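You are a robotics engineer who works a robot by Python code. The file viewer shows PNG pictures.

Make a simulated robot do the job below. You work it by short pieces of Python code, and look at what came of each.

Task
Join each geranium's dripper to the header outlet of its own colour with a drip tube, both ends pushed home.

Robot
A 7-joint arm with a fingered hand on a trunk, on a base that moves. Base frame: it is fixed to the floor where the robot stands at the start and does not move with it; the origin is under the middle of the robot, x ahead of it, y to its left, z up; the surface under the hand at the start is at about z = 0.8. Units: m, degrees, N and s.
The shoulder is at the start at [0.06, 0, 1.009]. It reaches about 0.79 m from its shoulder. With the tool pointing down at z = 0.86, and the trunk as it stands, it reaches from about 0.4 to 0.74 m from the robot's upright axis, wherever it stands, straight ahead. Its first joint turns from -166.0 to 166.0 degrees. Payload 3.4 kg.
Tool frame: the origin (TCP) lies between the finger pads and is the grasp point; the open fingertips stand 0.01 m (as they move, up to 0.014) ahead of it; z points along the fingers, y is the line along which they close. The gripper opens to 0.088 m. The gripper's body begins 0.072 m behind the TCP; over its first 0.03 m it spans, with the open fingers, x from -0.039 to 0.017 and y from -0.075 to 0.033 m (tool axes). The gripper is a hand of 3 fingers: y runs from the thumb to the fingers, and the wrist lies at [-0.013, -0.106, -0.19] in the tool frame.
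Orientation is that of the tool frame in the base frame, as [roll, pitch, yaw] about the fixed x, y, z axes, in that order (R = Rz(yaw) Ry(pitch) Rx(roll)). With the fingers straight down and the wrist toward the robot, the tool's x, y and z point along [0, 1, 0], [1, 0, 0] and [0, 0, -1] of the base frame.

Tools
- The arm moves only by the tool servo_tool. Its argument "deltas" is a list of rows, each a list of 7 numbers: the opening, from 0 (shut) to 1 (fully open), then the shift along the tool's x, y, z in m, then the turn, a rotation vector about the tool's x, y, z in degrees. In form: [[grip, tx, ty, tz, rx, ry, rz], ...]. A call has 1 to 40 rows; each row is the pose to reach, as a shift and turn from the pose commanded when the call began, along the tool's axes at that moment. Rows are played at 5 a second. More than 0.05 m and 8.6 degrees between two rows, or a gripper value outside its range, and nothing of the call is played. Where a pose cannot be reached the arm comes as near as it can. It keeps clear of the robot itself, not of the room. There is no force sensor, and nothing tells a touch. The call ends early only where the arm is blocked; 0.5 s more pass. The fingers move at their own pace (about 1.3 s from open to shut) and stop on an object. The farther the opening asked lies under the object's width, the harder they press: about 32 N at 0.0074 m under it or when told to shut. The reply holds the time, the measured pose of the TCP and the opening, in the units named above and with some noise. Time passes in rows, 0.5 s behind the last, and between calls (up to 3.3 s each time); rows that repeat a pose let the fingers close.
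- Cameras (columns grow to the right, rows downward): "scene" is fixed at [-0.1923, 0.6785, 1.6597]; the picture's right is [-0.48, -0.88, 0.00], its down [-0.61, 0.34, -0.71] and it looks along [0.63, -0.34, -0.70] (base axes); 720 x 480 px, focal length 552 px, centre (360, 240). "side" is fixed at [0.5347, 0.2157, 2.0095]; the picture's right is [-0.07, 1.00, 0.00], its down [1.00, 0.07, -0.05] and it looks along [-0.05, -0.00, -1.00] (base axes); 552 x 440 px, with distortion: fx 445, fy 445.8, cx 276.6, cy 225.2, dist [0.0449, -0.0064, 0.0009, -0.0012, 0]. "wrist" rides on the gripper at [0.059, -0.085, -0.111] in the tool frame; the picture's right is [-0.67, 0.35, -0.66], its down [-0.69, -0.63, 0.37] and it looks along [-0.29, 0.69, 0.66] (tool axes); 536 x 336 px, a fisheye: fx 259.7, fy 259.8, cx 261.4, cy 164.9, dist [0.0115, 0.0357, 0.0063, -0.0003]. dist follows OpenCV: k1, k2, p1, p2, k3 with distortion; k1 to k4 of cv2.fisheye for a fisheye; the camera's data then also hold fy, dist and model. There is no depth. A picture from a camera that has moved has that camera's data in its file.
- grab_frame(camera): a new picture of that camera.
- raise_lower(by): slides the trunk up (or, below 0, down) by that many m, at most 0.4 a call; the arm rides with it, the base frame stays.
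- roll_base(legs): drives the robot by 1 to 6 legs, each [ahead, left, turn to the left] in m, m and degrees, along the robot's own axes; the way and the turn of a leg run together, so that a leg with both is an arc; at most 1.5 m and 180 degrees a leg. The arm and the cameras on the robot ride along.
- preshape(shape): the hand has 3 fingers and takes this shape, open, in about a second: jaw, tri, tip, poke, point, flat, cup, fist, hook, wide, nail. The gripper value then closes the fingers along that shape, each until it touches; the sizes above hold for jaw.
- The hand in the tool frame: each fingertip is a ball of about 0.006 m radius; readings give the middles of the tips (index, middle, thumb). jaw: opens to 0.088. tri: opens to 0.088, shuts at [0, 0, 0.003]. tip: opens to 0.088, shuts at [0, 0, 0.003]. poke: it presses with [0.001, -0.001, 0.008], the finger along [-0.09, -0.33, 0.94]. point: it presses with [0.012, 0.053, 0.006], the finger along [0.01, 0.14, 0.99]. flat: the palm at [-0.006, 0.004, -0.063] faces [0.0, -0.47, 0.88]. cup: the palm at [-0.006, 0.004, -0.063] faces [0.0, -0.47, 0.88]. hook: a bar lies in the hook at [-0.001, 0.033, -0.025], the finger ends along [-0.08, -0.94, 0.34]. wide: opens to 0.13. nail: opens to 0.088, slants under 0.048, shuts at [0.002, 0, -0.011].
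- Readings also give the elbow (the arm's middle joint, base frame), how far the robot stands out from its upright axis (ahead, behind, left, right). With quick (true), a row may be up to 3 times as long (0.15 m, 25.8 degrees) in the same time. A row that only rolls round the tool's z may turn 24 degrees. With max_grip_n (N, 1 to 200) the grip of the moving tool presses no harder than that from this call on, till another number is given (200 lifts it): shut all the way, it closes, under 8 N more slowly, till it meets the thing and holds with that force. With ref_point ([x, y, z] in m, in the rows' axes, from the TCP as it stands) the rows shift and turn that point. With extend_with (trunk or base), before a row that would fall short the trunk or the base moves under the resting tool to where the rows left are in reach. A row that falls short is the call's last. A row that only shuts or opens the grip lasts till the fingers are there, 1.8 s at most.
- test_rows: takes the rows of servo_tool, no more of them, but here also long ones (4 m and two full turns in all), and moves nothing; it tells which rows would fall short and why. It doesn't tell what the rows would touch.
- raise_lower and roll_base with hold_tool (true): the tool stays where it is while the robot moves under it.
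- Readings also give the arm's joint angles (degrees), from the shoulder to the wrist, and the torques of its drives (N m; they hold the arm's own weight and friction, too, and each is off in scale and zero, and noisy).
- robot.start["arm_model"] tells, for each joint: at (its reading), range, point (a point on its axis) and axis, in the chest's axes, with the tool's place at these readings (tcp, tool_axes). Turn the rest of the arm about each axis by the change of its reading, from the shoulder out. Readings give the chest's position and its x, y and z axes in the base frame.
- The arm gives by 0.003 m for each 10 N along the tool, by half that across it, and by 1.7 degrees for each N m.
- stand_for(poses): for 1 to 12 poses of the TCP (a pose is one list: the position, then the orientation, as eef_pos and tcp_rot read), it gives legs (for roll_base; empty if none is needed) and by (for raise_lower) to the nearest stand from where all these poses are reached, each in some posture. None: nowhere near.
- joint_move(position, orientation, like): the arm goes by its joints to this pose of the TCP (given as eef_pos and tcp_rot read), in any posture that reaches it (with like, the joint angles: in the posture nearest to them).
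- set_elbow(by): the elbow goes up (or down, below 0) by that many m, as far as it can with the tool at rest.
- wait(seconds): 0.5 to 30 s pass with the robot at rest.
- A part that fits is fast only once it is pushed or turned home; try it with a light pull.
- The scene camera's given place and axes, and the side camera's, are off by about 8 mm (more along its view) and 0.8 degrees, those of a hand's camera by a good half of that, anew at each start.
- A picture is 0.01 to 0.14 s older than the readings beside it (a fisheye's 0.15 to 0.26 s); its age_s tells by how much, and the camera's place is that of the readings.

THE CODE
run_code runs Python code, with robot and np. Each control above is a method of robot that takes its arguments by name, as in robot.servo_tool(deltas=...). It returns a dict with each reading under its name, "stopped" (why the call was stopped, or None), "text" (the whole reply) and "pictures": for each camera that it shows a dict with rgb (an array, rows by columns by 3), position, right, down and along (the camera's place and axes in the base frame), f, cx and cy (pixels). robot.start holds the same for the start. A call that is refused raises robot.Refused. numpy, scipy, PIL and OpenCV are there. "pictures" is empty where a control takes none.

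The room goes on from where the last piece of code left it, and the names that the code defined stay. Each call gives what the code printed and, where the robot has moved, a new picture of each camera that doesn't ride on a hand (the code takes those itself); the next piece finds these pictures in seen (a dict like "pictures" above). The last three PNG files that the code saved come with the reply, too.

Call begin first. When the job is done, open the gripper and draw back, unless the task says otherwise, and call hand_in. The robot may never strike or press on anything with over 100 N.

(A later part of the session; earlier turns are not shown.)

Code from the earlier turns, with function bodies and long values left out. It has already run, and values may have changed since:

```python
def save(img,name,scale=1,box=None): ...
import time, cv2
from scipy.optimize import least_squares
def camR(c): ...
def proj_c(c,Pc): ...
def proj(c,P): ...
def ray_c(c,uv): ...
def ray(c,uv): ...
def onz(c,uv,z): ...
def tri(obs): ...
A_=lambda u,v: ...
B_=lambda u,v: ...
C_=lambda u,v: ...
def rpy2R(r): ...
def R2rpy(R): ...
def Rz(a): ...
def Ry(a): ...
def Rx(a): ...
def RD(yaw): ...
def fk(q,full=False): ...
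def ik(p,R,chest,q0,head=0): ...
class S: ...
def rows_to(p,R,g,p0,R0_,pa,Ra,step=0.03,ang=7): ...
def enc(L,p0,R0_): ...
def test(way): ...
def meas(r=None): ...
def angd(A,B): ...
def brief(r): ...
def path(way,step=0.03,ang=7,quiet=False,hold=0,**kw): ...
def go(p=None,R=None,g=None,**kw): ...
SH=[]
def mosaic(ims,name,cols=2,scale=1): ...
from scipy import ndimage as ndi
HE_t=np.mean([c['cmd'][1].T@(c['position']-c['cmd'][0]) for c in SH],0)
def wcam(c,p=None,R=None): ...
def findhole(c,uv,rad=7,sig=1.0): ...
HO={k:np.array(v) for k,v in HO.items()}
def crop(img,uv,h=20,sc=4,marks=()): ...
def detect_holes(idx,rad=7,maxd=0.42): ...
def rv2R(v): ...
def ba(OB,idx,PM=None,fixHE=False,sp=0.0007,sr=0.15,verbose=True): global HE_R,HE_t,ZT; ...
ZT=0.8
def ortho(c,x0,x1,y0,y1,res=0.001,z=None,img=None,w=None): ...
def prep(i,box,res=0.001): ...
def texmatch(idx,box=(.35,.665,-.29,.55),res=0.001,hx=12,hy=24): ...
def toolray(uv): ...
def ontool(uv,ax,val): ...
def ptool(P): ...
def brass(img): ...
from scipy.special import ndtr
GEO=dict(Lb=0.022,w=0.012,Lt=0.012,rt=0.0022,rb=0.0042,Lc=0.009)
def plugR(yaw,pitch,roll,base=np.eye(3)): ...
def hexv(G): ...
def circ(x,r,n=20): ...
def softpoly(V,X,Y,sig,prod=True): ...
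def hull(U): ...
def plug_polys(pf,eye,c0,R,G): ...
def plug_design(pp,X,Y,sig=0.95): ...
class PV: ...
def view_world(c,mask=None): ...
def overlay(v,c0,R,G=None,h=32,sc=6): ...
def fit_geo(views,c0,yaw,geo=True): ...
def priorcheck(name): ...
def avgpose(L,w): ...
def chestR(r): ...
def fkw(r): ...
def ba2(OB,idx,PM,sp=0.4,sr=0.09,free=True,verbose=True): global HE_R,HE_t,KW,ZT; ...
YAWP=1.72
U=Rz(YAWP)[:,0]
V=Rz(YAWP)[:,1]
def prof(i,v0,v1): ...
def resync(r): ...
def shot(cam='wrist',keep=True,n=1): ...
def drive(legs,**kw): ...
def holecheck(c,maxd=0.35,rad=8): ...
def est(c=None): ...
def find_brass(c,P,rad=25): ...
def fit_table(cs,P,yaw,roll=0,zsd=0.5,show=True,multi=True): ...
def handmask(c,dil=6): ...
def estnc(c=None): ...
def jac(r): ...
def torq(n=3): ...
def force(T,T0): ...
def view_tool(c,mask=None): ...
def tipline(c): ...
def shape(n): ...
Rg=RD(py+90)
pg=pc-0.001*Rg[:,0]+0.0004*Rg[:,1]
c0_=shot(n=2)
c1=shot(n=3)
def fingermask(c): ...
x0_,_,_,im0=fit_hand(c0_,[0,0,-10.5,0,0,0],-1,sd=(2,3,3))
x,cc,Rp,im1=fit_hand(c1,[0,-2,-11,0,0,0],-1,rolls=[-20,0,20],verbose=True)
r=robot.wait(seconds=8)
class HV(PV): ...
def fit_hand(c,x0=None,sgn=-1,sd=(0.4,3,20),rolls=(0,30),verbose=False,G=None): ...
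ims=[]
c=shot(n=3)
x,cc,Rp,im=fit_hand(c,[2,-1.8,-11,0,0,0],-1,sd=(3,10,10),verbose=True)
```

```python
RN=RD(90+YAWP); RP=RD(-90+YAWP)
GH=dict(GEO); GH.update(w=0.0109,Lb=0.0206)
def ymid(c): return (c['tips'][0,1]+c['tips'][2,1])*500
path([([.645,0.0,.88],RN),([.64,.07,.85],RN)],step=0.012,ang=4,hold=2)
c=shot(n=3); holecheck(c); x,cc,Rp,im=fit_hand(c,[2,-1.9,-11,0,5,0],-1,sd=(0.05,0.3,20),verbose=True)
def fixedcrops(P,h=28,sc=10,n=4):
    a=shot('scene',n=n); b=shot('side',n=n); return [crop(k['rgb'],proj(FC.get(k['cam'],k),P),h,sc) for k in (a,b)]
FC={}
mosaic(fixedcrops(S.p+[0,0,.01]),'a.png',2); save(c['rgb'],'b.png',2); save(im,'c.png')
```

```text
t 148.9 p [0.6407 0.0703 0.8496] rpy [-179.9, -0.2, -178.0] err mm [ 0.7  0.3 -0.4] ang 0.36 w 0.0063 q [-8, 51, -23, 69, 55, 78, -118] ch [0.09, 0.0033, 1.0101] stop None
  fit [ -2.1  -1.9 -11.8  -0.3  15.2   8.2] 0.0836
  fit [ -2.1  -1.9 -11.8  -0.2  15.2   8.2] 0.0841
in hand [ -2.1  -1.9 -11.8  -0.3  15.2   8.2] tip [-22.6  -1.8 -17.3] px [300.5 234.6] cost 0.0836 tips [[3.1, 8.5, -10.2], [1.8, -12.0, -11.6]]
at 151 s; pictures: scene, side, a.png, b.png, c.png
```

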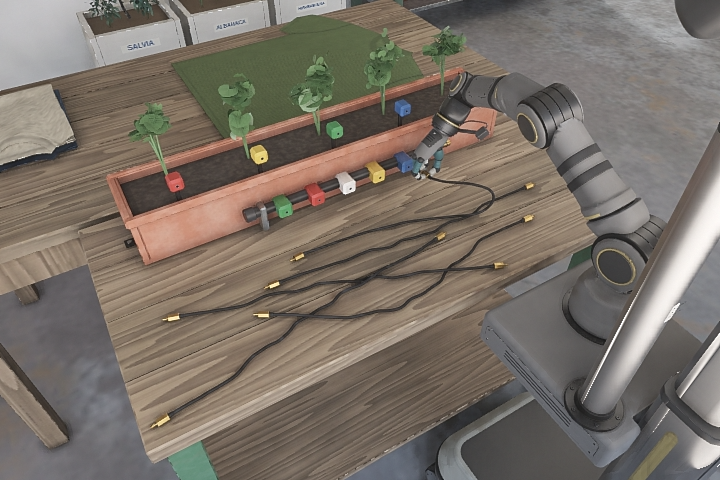

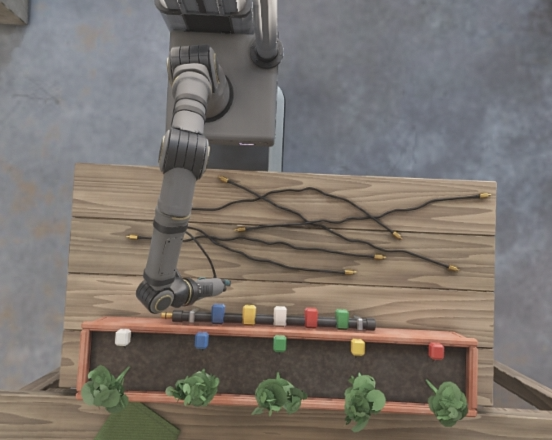

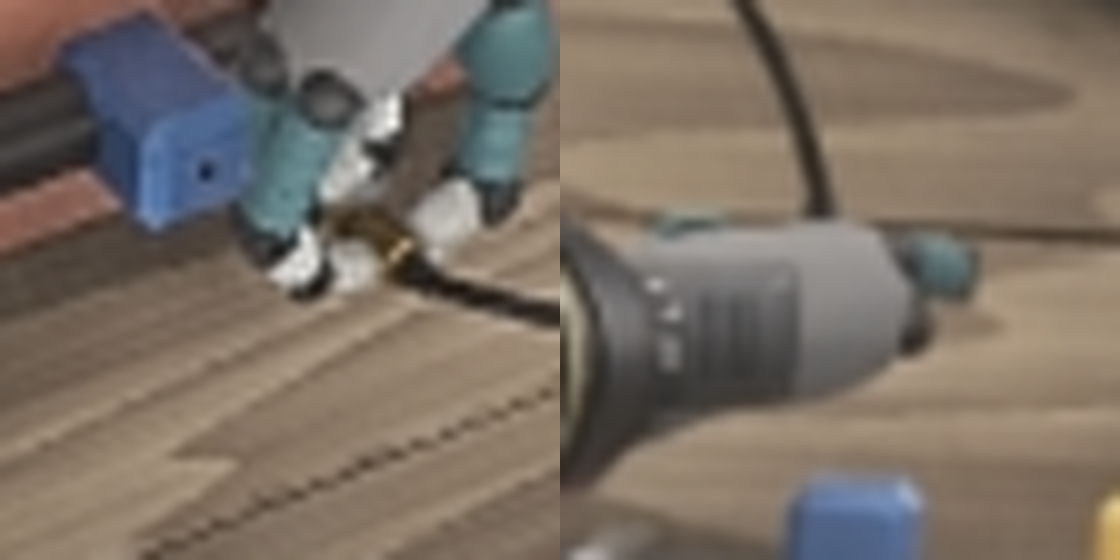

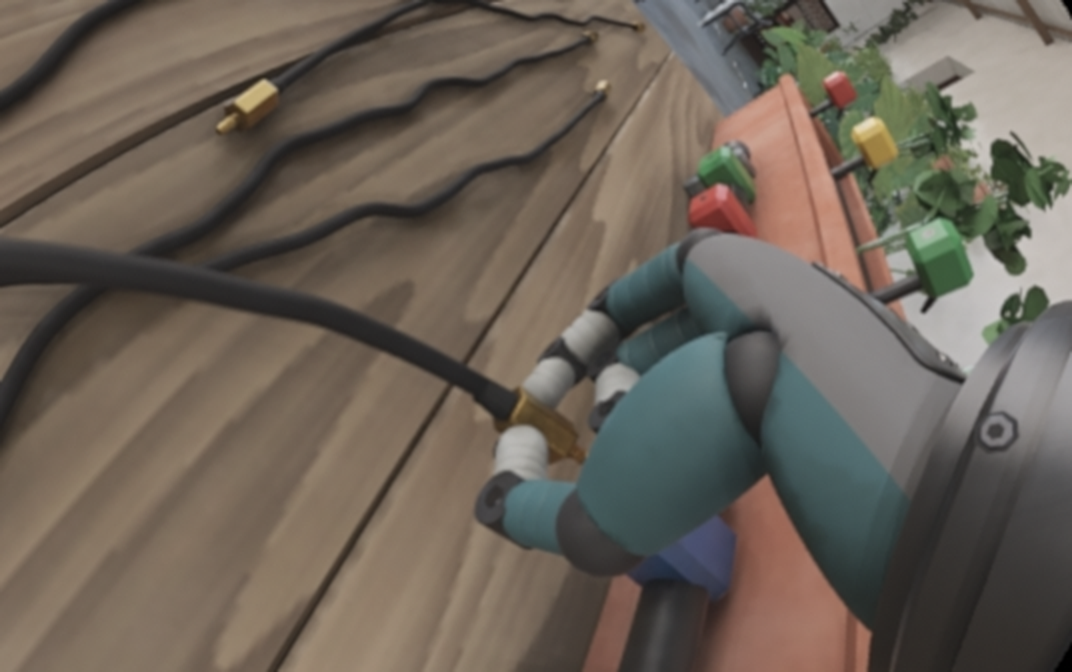

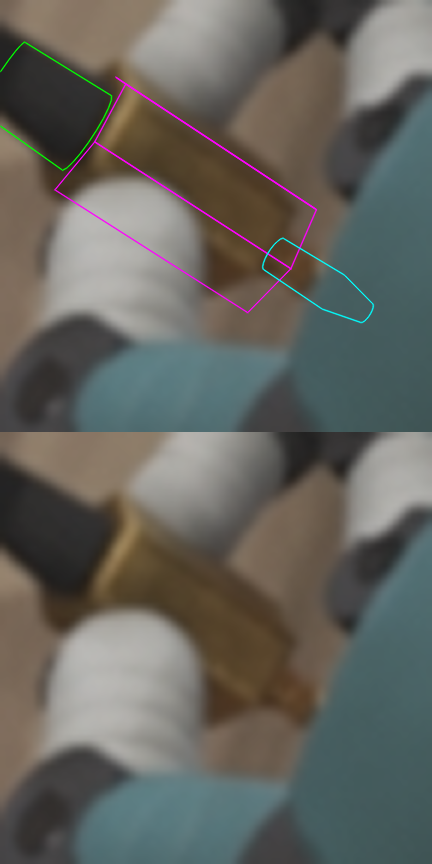

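```python
def edge_samples(pf,eye,c0,R,G):
    # returns list of (P_local, tangent_local, weight, kind)
    e=R.T@(eye-c0); h=hexv(G); x0=G['Lb']/2; out=[]; ex=np.array([1.,0,0])
    vis=[(e-(h[k]+h[(k+1)%6])/2)@(h[k]+h[(k+1)%6])>0 for k in range(6)]; front=e[0]>x0; back=e[0]<-x0
    for k in range(6):
        a,b=vis[k-1],vis[k]
        if a or b:
            for t in np.linspace(-.8,.8,9): out.append((h[k]*0.985+ex*x0*t,ex,1.0 if a!=b else 0.35,'body'))
        for sg,cap in ((1,front),(-1,back)):
            if vis[k] or cap:
                d=h[(k+1)%6]-h[k]
                for t in (.25,.5,.75): out.append((h[k]+d*t+ex*x0*sg,d/np.linalg.norm(d),1.0 if vis[k]!=cap else 0.5,'end'))
    n=np.cross(ex,e); n/=np.linalg.norm(n)
    for sg in (1,-1):
        for t in np.arange(0.002,0.0076,0.0014): out.append((ex*(x0+t)+n*sg*G['rt'],ex,1.0,'tip'))
        for t in np.arange(0.002,0.0080,0.0014): out.append((-ex*(x0+t)+n*sg*G['rb'],ex,0.8,'boot'))
    out.append((ex*(x0+G['Lt']),n,1.0,'tipend'))
    return out,front,back
def inside(V,u,m=0.0): return softpoly(V,np.array([u[0]]),np.array([u[1]]),1.0,False)[0]>ndtr(m)
TS=np.arange(-5,5.01,0.5)
def edge_meas(F,mask,pf,eye,c0,R,G,rng):
    sm,front,back=edge_samples(pf,eye,c0,R,G); pp=plug_polys(pf,eye,c0,R,G); out=[]
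    for P,T,w,kind in sm:
        u=pf((R@P+c0)[None])[0]; t=pf((R@(P+T*1e-3)+c0)[None])[0]-u; t/=np.linalg.norm(t); n=np.array([-t[1],t[0]])
        if kind in('tip','tipend') and not front and inside(pp['sil'],u,-1.2): continue
        if kind=='boot' and not back and inside(pp['sil'],u,-1.2): continue
        if kind in('end','body') and ((back and inside(pp['boot'],u,-1.0)) or (kind=='end' and inside(pp['tip'],u,-0.8) and P[0]>0) or (kind=='end' and P[0]<0 and not back and inside(pp['boot'],u,-0.5) and False)): continue
        Q=u+TS[:,None,None]*n+np.array([-.8,0,.8])[None,:,None]*t
        if not(3<u[0]<532 and 3<u[1]<332) or ndi.map_coordinates(mask,[Q[7:14,1,1],Q[7:14,1,0]],order=0).any(): continue
        pr=np.stack([ndi.map_coordinates(F[...,k],[Q[...,1],Q[...,0]],order=1).mean(1) for k in range(F.shape[2])],1)
        g=np.linalg.norm(pr[2:]-pr[:-2],axis=1); tt=TS[1:-1]; sc_=g*np.exp(-0.5*(tt/rng)**2); j=sc_.argmax()
        while 0<j<len(g)-1 and max(g[j-1],g[j+1])>g[j]: j=j-1 if g[j-1]>g[j+1] else j+1
        if j==0 or j==len(g)-1 or abs(tt[j])>rng*1.5+0.5: continue
        d=tt[j]+0.5*0.5*(g[j-1]-g[j+1])/(g[j-1]-2*g[j]+g[j+1]-1e-9)
        out.append((P,u+d*n,n,w*min(1,g[j]/14)))
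    return out
def feat(img):
    f=img.astype(float); L=f.mean(2); return np.dstack([L*0.5,(f[...,1]-f[...,2])*1.6,(f[...,0]-f[...,2])*0.8])*(80/(ndi.gaussian_filter(L,4)+10))[...,None]
def edge_fit(views,un,x0,prior,G,its=(3,2,1.5,1,1)):
    x=np.array(x0,float); Fs=[feat(v.img) for v in views]
    for rng in its:
        M=[edge_meas(F,v.mask.astype(np.uint8),v.pf,v.eye,*un(x),G,rng) for F,v in zip(Fs,views)]; M=[[np.array(z) for z in zip(*m)] for m in M]
        def f(x):
            c,R=un(x); r=np.concatenate([((v.pf(m[0]@R.T+c)-m[1])*m[2]).sum(1) for v,m in zip(views,M)]); w=np.concatenate([m[3] for m in M]); k=0.35*rng
            return np.r_[np.sign(r)*k*np.sqrt(np.log1p((r/k)**2))*w/0.4,prior(x)]
        r=least_squares(f,x,max_nfev=20); x=r.x
    w=np.concatenate([m[3] for m in M]); c,R=un(x); rr=np.concatenate([((v.pf(m[0]@R.T+c)-m[1])*m[2]).sum(1) for v,m in zip(views,M)])
    return x,(w*np.exp(-0.5*(rr/0.5)**2)).sum()-0.3*(prior(x)**2).sum(),np.linalg.inv(r.jac.T@r.jac),M
def fit_hand(c,x0,sgn=-1,sd=(0.5,6,20),rolls=(0,20,40),verbose=False,G=None,dp=(0,)):
    G=G or GEO; v=PV(c['rgb'],ptool,HE_t,fingermask(c)); base=np.eye(3) if sgn>0 else Rz(180); best=None
    un=lambda x:(x[:3]*1e-3,plugR(x[3],x[4],x[5],base))
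    for roll in rolls:
      for d in dp:
        xs=np.array(x0,float); xs[5]=roll; xs[4]+=d
        x,sc_,C,M=edge_fit([v],un,xs,lambda x:np.array([(x[1]-x0[1])/sd[0],(x[3]-x0[3])/sd[1],(x[4]-x0[4])/sd[2],(x[5]-roll)/20,(x[0]-x0[0])/5,(x[2]-x0[2])/5]),G)
        if verbose: print('  fit',np.round(x,1),round(sc_,1),np.round(np.sqrt(np.diag(C)),1))
        if best is None or sc_>best[0]: best=(sc_,x,M)
    x=best[1]; cc,R=un(x); tip=cc+R[:,0]*(G['Lb']/2+G['Lt'])
    print('in hand',np.round(x,1),'tip',np.round(tip*1e3,1),'px',np.round(ptool(tip)[0],1),'score',round(best[0],1),'tips',np.round(c['tips'][[0,2]]*1e3,1).tolist())
    v.img=np.clip(255*(c['rgb']/200.)**0.7,0,255); im=overlay(v,cc,R,G,36,6)
    return x,cc,R,np.vstack([im,crop(v.img.astype(np.uint8),ptool(cc+R[:,0]*.004)[0],36,6,[(m,(255,0,0)) for m in best[2][0][1]])])
ims=[]; t=time.time()
x,cc,Rp,im=fit_hand(c0_,[0,0,-11,0,0,0],-1,sd=(3,10,10),verbose=True); ims.append(im)
for k in (SH[-3],SH[-2],SH[-1]):
    x,cc,Rp,im=fit_hand(k,[1,-1.9,-11,0,8,0],-1,sd=(1,10,20),verbose=True); ims.append(im)
mosaic(ims,'a.png',4); print(time.time()-t)
```

```text
fit [  1.3   0.2 -12.5  -0.2  -2.6   2.6] 25.9 [0.8 1.  1.2 1.5 1.6 2. ]
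  fit [  0.    1.4 -11.4   3.    0.6  21.1] 18.5 [0.9 1.1 1.4 1.7 1.9 3. ]
  fit [  1.2   0.3 -12.4  -0.1  -2.5  62.3] 25.5 [0.8 1.  1.2 1.5 1.6 2. ]
in hand [  1.3   0.2 -12.5  -0.2  -2.6   2.6] tip [-19.9   0.3 -11.6] px [291.2 231.1] score 25.9 tips [[1.7, 17.6, -11.0], [0.5, -18.5, -11.4]]
  fit [  2.   -1.5 -10.8  -3.5   2.3   6.7] 14.3 [0.8 0.9 1.1 1.4 1.7 3.8]
  fit [  2.   -1.5 -10.7  -3.6   2.1   8.5] 14.3 [0.8 0.9 1.1 1.4 1.7 3.8]
  fit [  1.9  -1.4 -10.6  -3.6   2.2   9.6] 13.5 [0.8 0.9 1.1 1.4 1.7 3.8]
in hand [  2.   -1.5 -10.7  -3.6   2.1   8.5] tip [-19.2  -0.1 -11.5] px [290.  230.9] score 14.3 tips [[4.1, 7.8, -10.4], [3.8, -11.5, -10.9]]
  fit [  0.6  -1.4 -10.8   0.4  11.7  10.2] 11.2 [0.8 0.9 1.1 3.3 4.2 3.8]
  fit [  0.9  -1.5 -11.    2.1  10.1  13.9] 10.5 [0.9 0.9 1.2 2.9 3.8 3.8]
  fit [  0.4  -1.6 -10.8   1.9  10.7  14.5] 15.7 [0.6 0.9 1.1 2.1 2.7 3.5]
in hand [  0.4  -1.6 -10.8   1.9  10.7  14.5] tip [-20.4  -2.3 -14.7] px [294.5 234.1] score 15.7 tips [[3.1, 8.5, -10.2], [2.4, -12.3, -10.5]]
  fit [ -0.2  -1.8 -11.6   4.1  19.  -18.4] 13.3 [0.7 0.9 1.  5.3 6.6 6.2]
  fit [ -0.3  -1.4 -11.2  -7.8   3.   38.6] 16.1 [0.7 0.9 1.  1.3 1.8 4.3]
  fit [ -0.3  -1.7 -11.5  -7.5   3.4  25.2] 16.3 [0.7 0.9 1.1 1.4 1.9 4.3]
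in hand [ -0.3  -1.7 -11.5  -7.5   3.4  25.2] tip [-21.3   1.1 -12.7] px [294.5 230.9] score 16.3 tips [[3.1, 8.5, -10.2], [1.8, -12.0, -11.6]]
6.100389242172241
at 151 s; pictures: a.png
```

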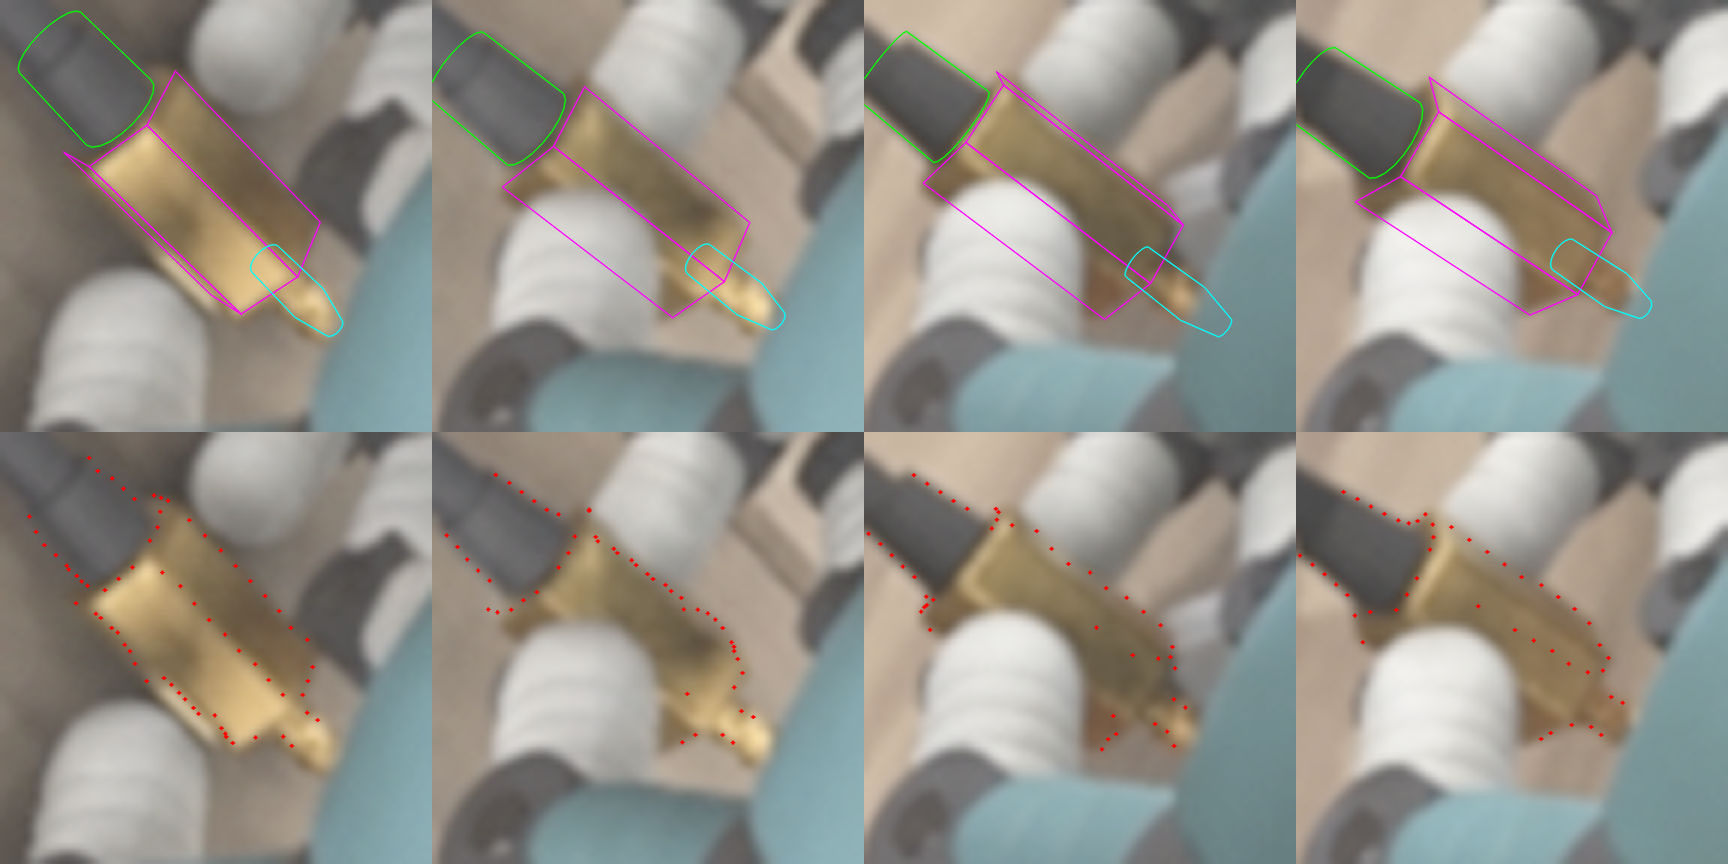

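```python
LT=GEO['Lb']/2+GEO['Lt']
def rot_between(a,b):
    v=np.cross(a,b); s_=np.linalg.norm(v); return rv2R(v/(s_+1e-12)*np.arctan2(s_,a@b))
S.x=x.copy(); S.sgn=-1
def inhand(x=None):
    x=S.x if x is None else x; R=plugR(x[3],x[4],x[5],np.eye(3) if S.sgn>0 else Rz(180)); c=x[:3]*1e-3; return c,R[:,0],c+R[:,0]*LT
def look(n=4,sd=(0.7,6,8),y0=None,rolls=None,verbose=False,dp=(0,)):
    c=shot(n=n); x0=S.x.copy(); x0[1]=-1.6 if y0 is None else y0
    x,cc,Rp,im=fit_hand(c,x0,S.sgn,sd=sd,rolls=rolls or (S.x[5]-12,S.x[5],S.x[5]+12),verbose=verbose,dp=dp); S.x=x; S.c=c; return c,im
def aligned(Rb):
    _,a,_=inhand(); return rot_between(Rb@a,U)@Rb
def tool_for(tipw,R): return tipw-R@inhand()[2]
def report(k,c=None):
    c=c or S.c; p,R=c['cmd']; cc,a,tip=inhand(); d=p+R@tip-HO[k]; aw=R@a
    print(f'tip-hole u,v,z mm {np.round([d@U*1e3,d@V*1e3,d[2]*1e3],1)} axis yaw {np.degrees(np.arctan2(aw@V,aw@U)):.1f} up {np.degrees(np.arcsin(aw[2])):.1f}'); return d
Ri=aligned(RN); print(R2rpy(Ri))
def holepose(k,R,px=(286,217),dist=0.178): return HO[k]-R@(HE_t+toolray(px)*dist)
pm=holepose('Hb',Ri); d=pm+Ri@inhand()[2]-HO['Hb']; print(pm,d)
go(pm,Ri,step=0.01,ang=3,hold=2); c,im=look(verbose=True); report('Hb')
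uv=proj(wcam(c),HO['Hb']); h=findhole(c,uv,5); print(uv,h)
mosaic([im,crop(c['rgb'],(278,218),54,8,[(uv,(255,0,0))])],'a.png',2)
```

```text
[-179.7815   -3.3514  174.2618]
[0.6672 0.0632 0.8594] [-0.0058 -0.02    0.0198]
t 155.4 p [0.669  0.0629 0.8599] rpy [-179.8, -3.5, 174.4] err mm [ 1.8 -0.3  0.5] ang 0.2 w 0.0062 q [-5, 57, -23, 56, 57, 82, -106] ch [0.0901, 0.0033, 1.0101] stop None
  fit [ -1.7  -1.5 -12.3   0.   -2.4  12.8] 11.3 [0.5 0.7 0.8 1.9 2.1 3.9]
  fit [ -1.2  -1.5 -12.3  -9.   -0.5  14.5] 6.3 [0.7 0.7 0.8 2.  2.5 4.1]
  fit [ -1.4  -1.5 -11.5  -0.9  -6.1  25.2] 9.1 [0.5 0.7 0.9 1.9 2.2 6.5]
in hand [ -1.7  -1.5 -12.3   0.   -2.4  12.8] tip [-22.9  -1.5 -11.4] px [293.2 236.5] score 11.3 tips [[3.1, 8.5, -10.2], [2.4, -11.6, -10.7]]
tip-hole u,v,z mm [ -3.4 -22.4  19.3] axis yaw -7.4 up -5.9
[283.2795 216.3342] [286.9471 215.8642]
at 155 s; pictures: scene, side, a.png
```

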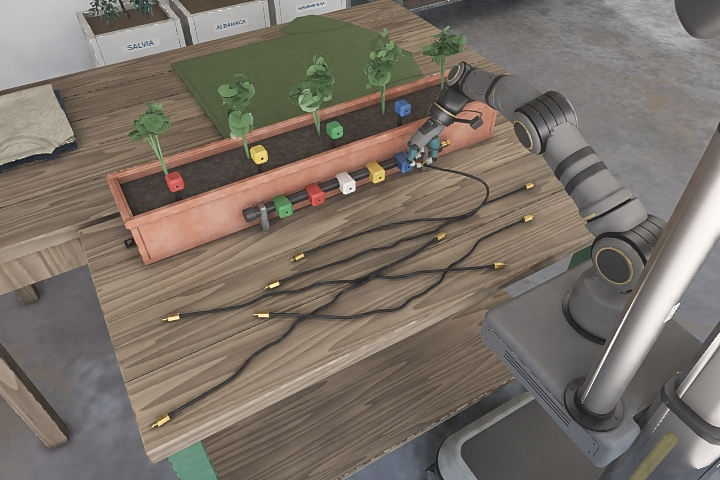

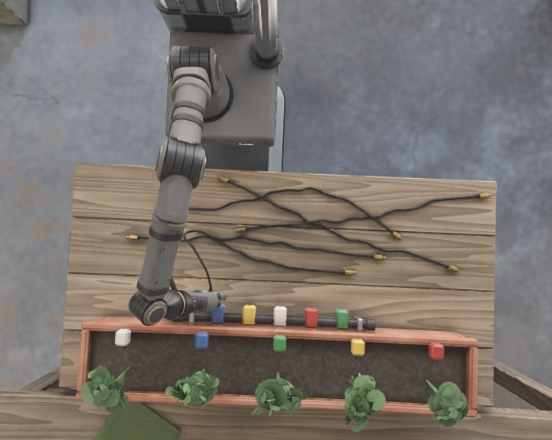

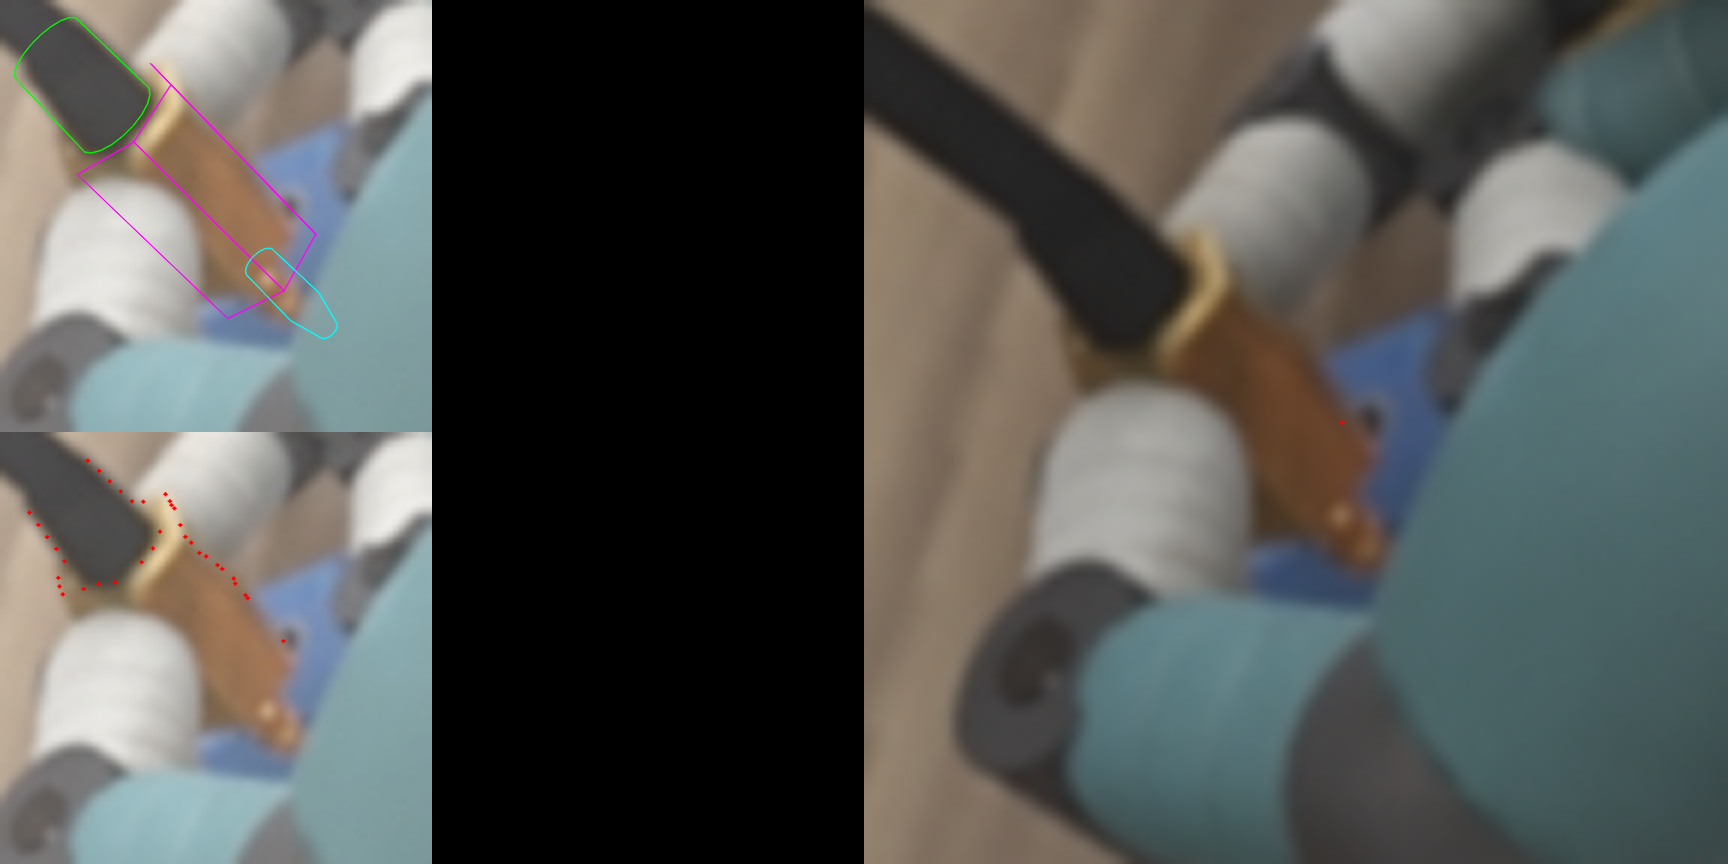

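```python
ims=[]
for yw,pt in [(-15,-15),(-22,-20),(-10,-10)]:
    x,cc,Rp,im=fit_hand(c,[0,-1.5,-11,yw,pt,0],-1,sd=(1,15,15),rolls=(0,20,40),verbose=True); ims.append(im)
mosaic(ims,'a.png',3); mosaic(fixedcrops(S.p+[-.03,0,.01],45,7),'b.png',2); save(c['rgb'],'c.png',2)
```

```text
fit [  0.   -1.4 -12.3  -3.3 -10.7  16.1] 14.7 [0.8 0.9 1.1 1.1 1.2 3. ]
  fit [  1.8  -1.2 -13.2 -11.1 -15.5  25.1] 9.0 [0.8 0.9 1.3 1.6 1.4 5.3]
  fit [  1.5  -1.2 -11.9  -9.  -17.2  21.3] 10.2 [2.1 0.9 1.1 6.9 7.5 4.4]
in hand [  0.   -1.4 -12.3  -3.3 -10.7  16.1] tip [-20.8  -0.2  -8.4] px [287.9 233.7] score 14.7 tips [[3.1, 8.5, -10.2], [2.4, -11.6, -10.7]]
  fit [  1.   -1.2 -12.4  -7.8 -14.1  17.3] 10.7 [0.8 1.  1.2 3.  2.5 5.3]
  fit [  0.4  -1.4 -12.2 -11.7 -19.5  22.9] 12.3 [0.8 0.9 1.  1.2 1.1 2.9]
  fit [ -1.   -1.3 -12.3 -10.1 -14.2  17.9] 9.9 [0.6 0.9 1.2 1.7 3.  4. ]
in hand [  0.4  -1.4 -12.2 -11.7 -19.5  22.9] tip [-19.2   2.7  -5.1] px [283.6 229.3] score 12.3 tips [[3.1, 8.5, -10.2], [2.4, -11.6, -10.7]]
  fit [ -1.3  -1.5 -11.9  -0.   -5.2   9.2] 12.0 [0.8 1.  1.2 2.3 2.  4.3]
  fit [ -1.6  -1.4 -11.8   2.   -5.3  19. ] 10.8 [0.6 0.9 1.1 2.  2.  3.8]
  fit [  1.8  -1.3 -13.3 -11.4 -15.2  26.7] 9.0 [0.8 0.9 1.3 1.5 1.3 4.9]
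in hand [ -1.3  -1.5 -11.9  -0.   -5.2   9.2] tip [-22.4  -1.5 -10. ] px [290.9 236.5] score 12.0 tips [[3.1, 8.5, -10.2], [2.4, -11.6, -10.7]]
at 159 s; pictures: a.png, b.png, c.png
```

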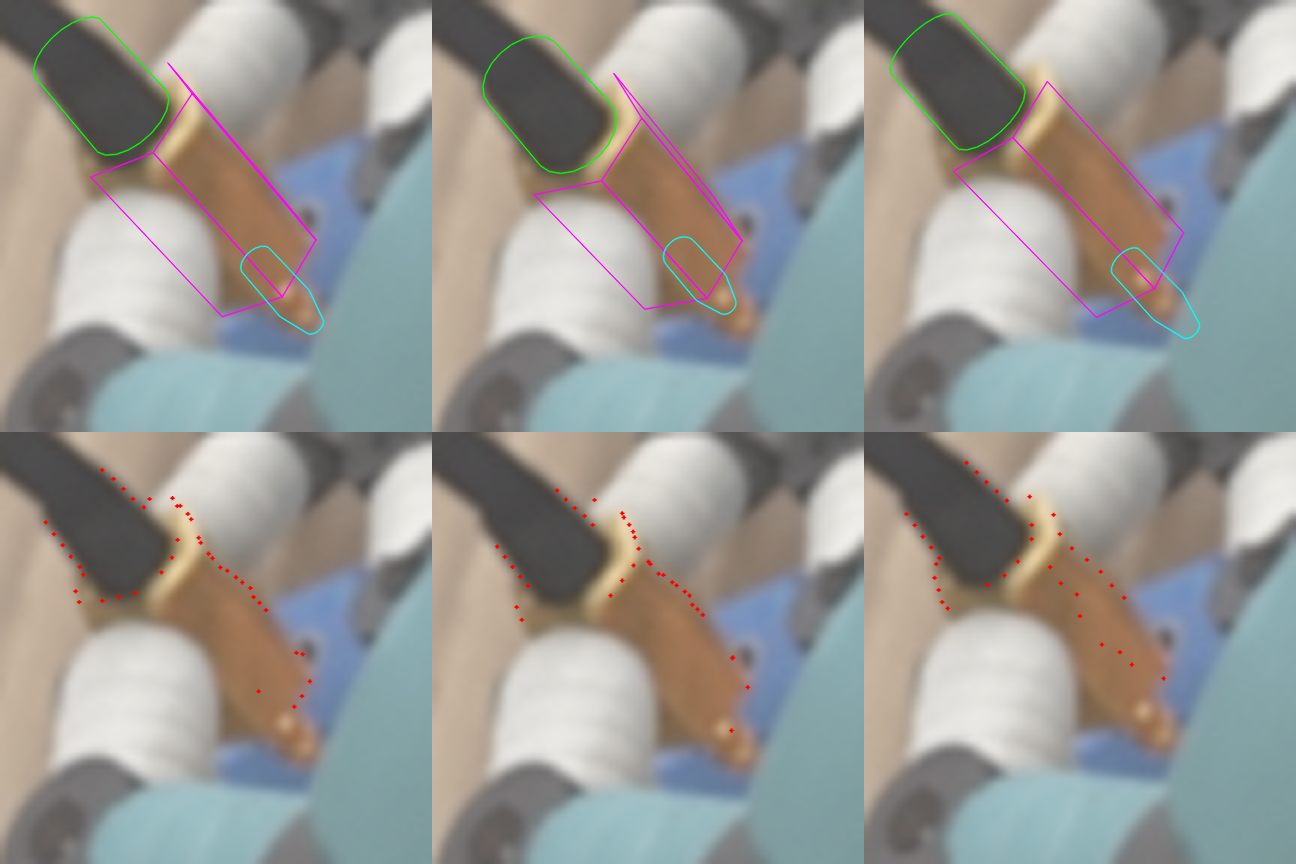

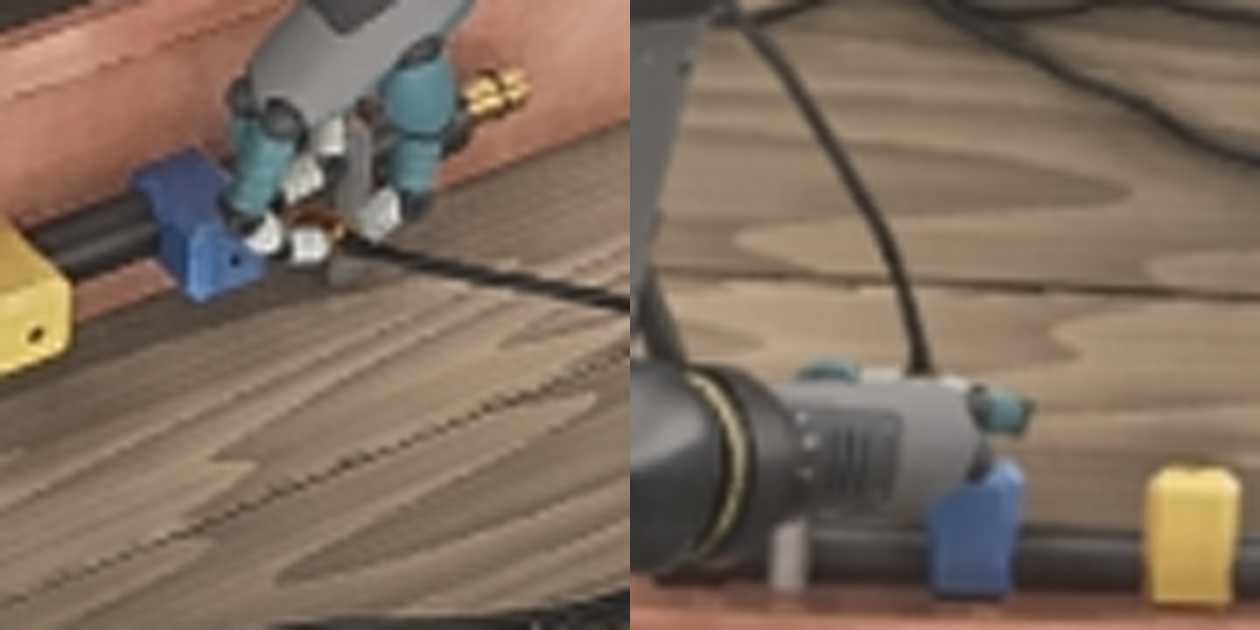

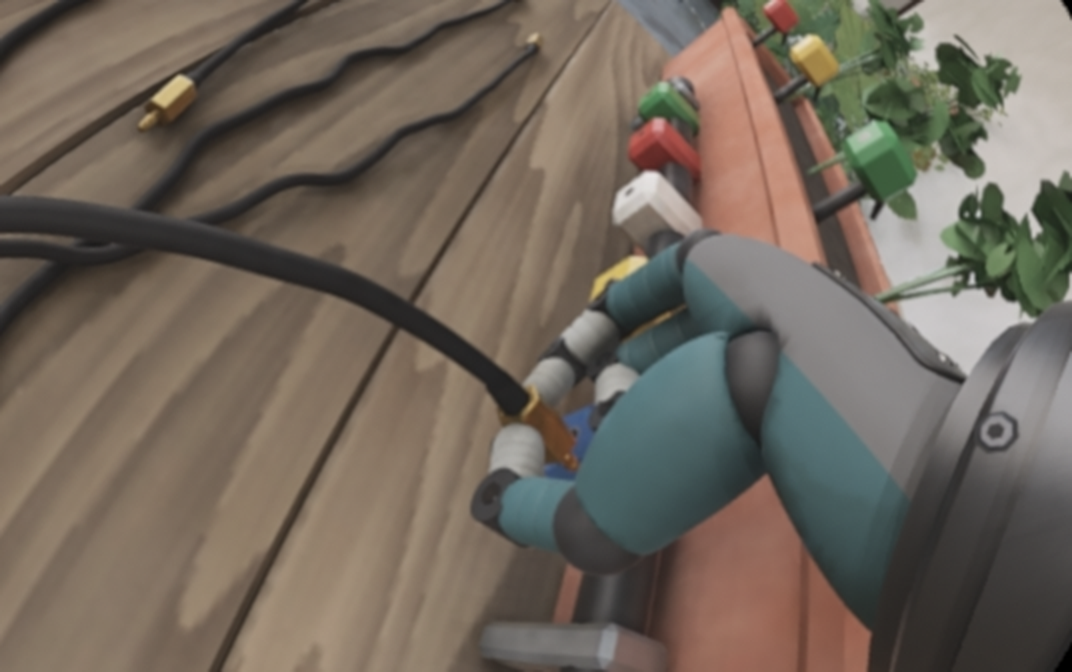

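```python
go(S.p-0.035*U,step=0.008,quiet=True)
ims=[]
def snap(lbl,**kw):
    c=shot(n=4); im=crop(np.clip(255*(c['rgb']/200.)**0.7,0,255).astype(np.uint8),(272,215),36,6); cv2.putText(im,lbl,(4,16),0,0.55,(255,255,0),1); print(lbl,c['width'],np.round(c['tips'][[0,2]]*1e3,1).tolist()); ims.append(im); return c
cs=[snap('8N')]
go(g=0.0,max_grip_n=16,hold=6,quiet=True); cs.append(snap('16N'))
go(g=0.0,max_grip_n=25,hold=6,quiet=True); cs.append(snap('25N'))
pin=S.p+S.R@np.array([.003,-.002,-.011])
def about(pin,R,**kw): return go(pin-R@np.array([.003,-.002,-.011]),R,**kw)
for a in (-10,-20,-5):
    about(pin,Ry(a)@RN,ang=3,hold=2,quiet=True); cs.append(snap(f'lean {a}'))
mosaic(ims,'a.png',3)
```

```text
8N 0.0065 [[3.3, 8.8, -11.2], [2.9, -11.0, -11.2]]
16N 0.0063 [[3.3, 8.8, -11.2], [3.1, -11.2, -11.4]]
25N 0.0057 [[2.7, 6.8, -11.3], [3.1, -11.2, -11.4]]
lean -10 0.0057 [[2.7, 6.8, -11.3], [3.1, -11.2, -11.4]]
lean -20 0.0057 [[2.7, 6.8, -11.3], [3.1, -11.2, -11.4]]
lean -5 0.0057 [[2.7, 6.8, -11.3], [3.1, -11.2, -11.4]]
at 171 s; pictures: scene, side, a.png
```

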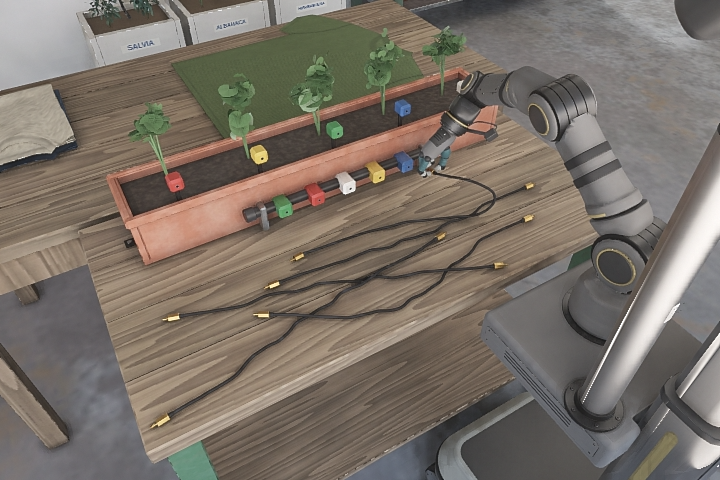

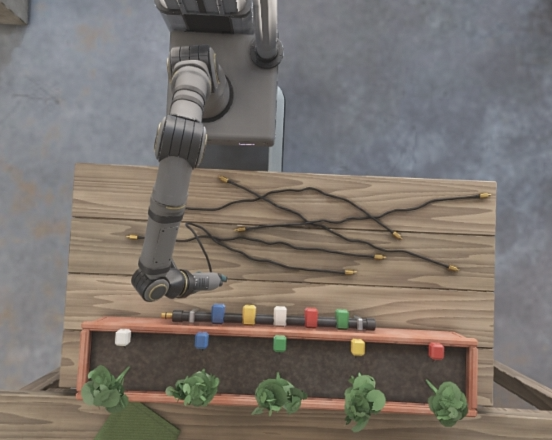

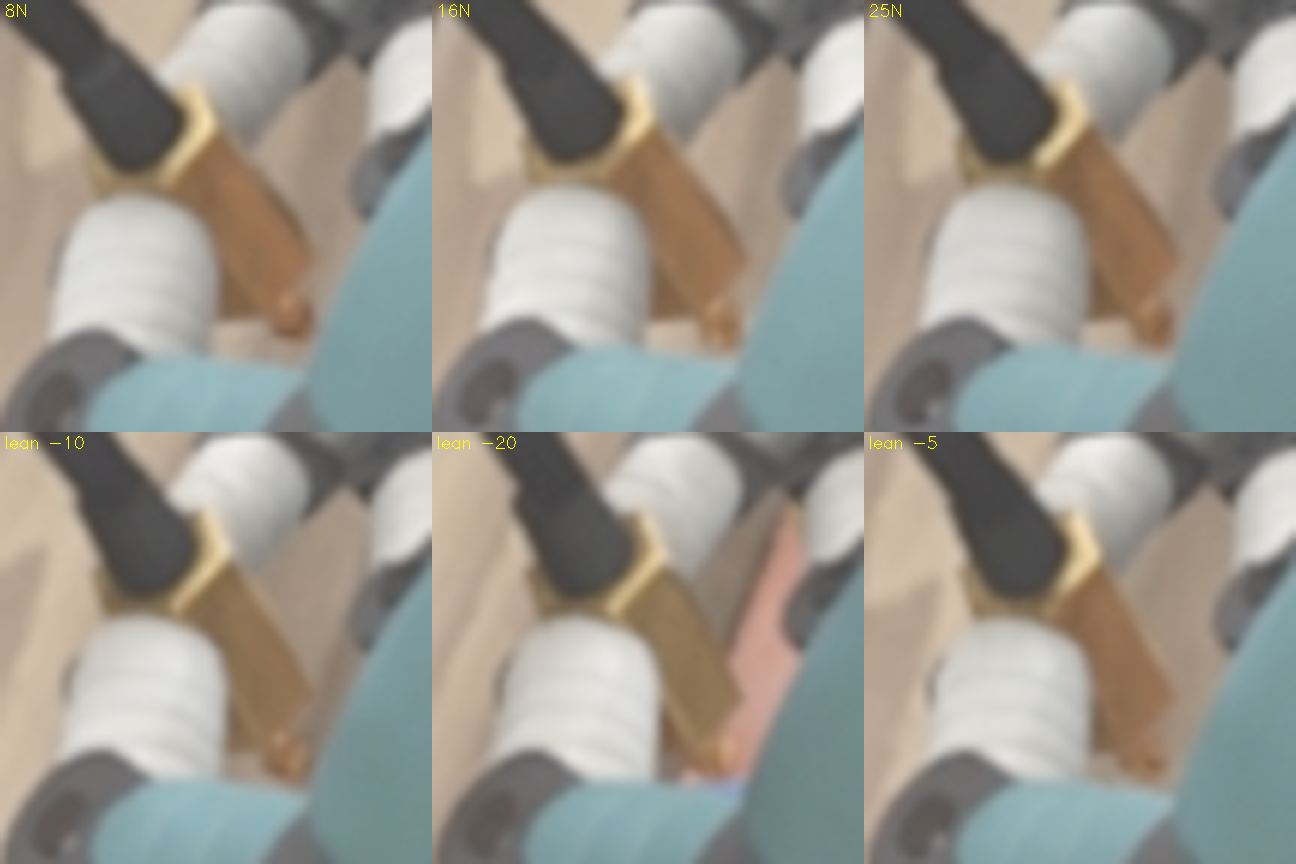

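```python
def sdist(V,Q):
    E=np.roll(V,-1,0)-V; L=np.linalg.norm(E,axis=1); k=L>1e-6; V,E,L=V[k],E[k],L[k]; sg=np.sign((V[:,0]*E[:,1]-V[:,1]*E[:,0]).sum())
    return (sg*(E[:,0,None]*(Q[None,:,1]-V[:,1,None])-E[:,1,None]*(Q[None,:,0]-V[:,0,None]))/L[:,None]).min(0)
def edge_pts(pf,eye,c0,R,G):
    sm,front,back=edge_samples(pf,eye,c0,R,G); P=np.array([a[0] for a in sm]); T=np.array([a[1] for a in sm]); w=np.array([a[2] for a in sm]); kind=np.array([a[3] for a in sm])
    pp=plug_polys(pf,eye,c0,R,G); u=pf(P@R.T+c0); t=pf((P+T*1e-3)@R.T+c0)-u; t/=np.linalg.norm(t,axis=1)[:,None]+1e-9; n=np.c_[-t[:,1],t[:,0]]
    ds,db,dt=sdist(pp['sil'],u),sdist(pp['boot'],u),sdist(pp['tip'],u); tp=(kind=='tip')|(kind=='tipend'); bd=(kind=='end')|(kind=='body')
    bad=(tp&(not front)&(ds>-1.2))|((kind=='boot')&(not back)&(ds>-1.2))|(bd&back&(db>-1.0))|((kind=='end')&(P[:,0]>0)&(dt>-0.8))
    bad|=(u[:,0]<6)|(u[:,0]>529)|(u[:,1]<6)|(u[:,1]>329)
    k=~bad; return P[k],u[k],n[k],t[k],w[k],kind[k]
def edge_meas(F,mask,pf,eye,c0,R,G,rng,kinds=False):
    P,u,n,t,w,kind=edge_pts(pf,eye,c0,R,G)
    Q=u[:,None,None]+TS[None,:,None,None]*n[:,None,None]+np.array([-.8,0,.8])[None,None,:,None]*t[:,None,None]
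    ok=~ndi.map_coordinates(mask,[Q[:,8:13,1,1],Q[:,8:13,1,0]],order=0).any(1)
    pr=np.stack([ndi.map_coordinates(F[...,k],[Q[...,1],Q[...,0]],order=1).mean(2) for k in range(F.shape[2])],2)
    g=np.linalg.norm(pr[:,2:]-pr[:,:-2],axis=2); tt=TS[1:-1]; pk=np.zeros_like(g,bool); pk[:,1:-1]=(g[:,1:-1]>=g[:,:-2])&(g[:,1:-1]>=g[:,2:])
    sc_=pk*np.sqrt(g)*np.exp(-0.5*(tt/rng)**2); j=np.clip(sc_.argmax(1),1,len(tt)-2); i=np.arange(len(j)); ok&=(sc_.max(1)>0)&(np.abs(tt[j])<=rng*1.5+0.5)
    d=tt[j]+0.25*(g[i,j-1]-g[i,j+1])/(g[i,j-1]-2*g[i,j]+g[i,j+1]-1e-9); W=w*np.minimum(1,g[i,j]/12)
    if kinds: return P[ok],u[ok],n[ok],d[ok],W[ok],kind[ok]
    return list(zip(P[ok],(u+d[:,None]*n)[ok],n[ok],W[ok]))
# sizes from the table views
vs=[view_world(SH[i],handmask(SH[i],0)) for i in (9,15,8,6,4,5,17,7)]
cE=np.array([.4968,.1233,ZT+.0056]); x,sc_,C,M=edge_fit(vs,lambda x:(cE+x[:3]*1e-3,plugR(-79.3+x[3],x[4],x[5])),np.zeros(6),lambda x:x/10,GEO); print(x,sc_)
cE=cE+x[:3]*1e-3; RE=plugR(-79.3+x[3],x[4],x[5]); acc={}
for v,cc,RR in [(v,cE,RE) for v in vs]+[(PV(c0_['rgb'],ptool,HE_t,fingermask(c0_)),np.array([1.3,.2,-12.5])*1e-3,plugR(-.2,-2.6,2.6,Rz(180)))]:
    P,u,n,d,W,kind=edge_meas(feat(v.img),v.mask.astype(np.uint8),v.pf,v.eye,cc,RR,GEO,1.5,True)
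    for p,uu,nn,dd,ww,k in zip(P,u,n,d,W,kind):
        o=np.array([np.sign(p[0]),0,0]) if k in('end','tipend') else np.r_[0,p[1:]]/np.linalg.norm(p[1:])
        s_=(v.pf((RR@(p+o*1e-3)+cc)[None])[0]-uu)@nn
        if ww>0.55 and abs(s_)>0.4: acc.setdefault((k,round(p[0]*1e3,1) if k in('tip','boot') else 0),[]).append(dd/s_)
for k in sorted(acc): print(k,len(acc[k]),round(np.median(acc[k]),2),round(np.mean(acc[k]),2))
```

```text
[-0.3732 -0.2414  0.1845  0.7945 -0.58   -3.5478] 235.7629652318431
(np.str_('body'), 0) 146 0.0 -0.26
(np.str_('boot'), np.float64(-18.0)) 1 -0.08 -0.08
(np.str_('boot'), np.float64(-16.6)) 2 1.09 1.09
(np.str_('boot'), np.float64(-15.2)) 1 0.32 0.32
(np.str_('boot'), np.float64(-13.8)) 1 0.82 0.82
(np.str_('boot'), np.float64(-12.4)) 1 0.86 0.86
(np.str_('end'), 0) 77 -0.12 -0.24
(np.str_('tip'), np.float64(12.4)) 14 -0.34 -0.41
(np.str_('tip'), np.float64(13.8)) 16 -0.24 -0.31
(np.str_('tip'), np.float64(15.2)) 18 -0.13 -0.19
(np.str_('tip'), np.float64(16.6)) 18 -0.07 -0.04
(np.str_('tipend'), 0) 8 -0.76 -0.63
at 171 s; pictures: none, as the robot has not moved
```

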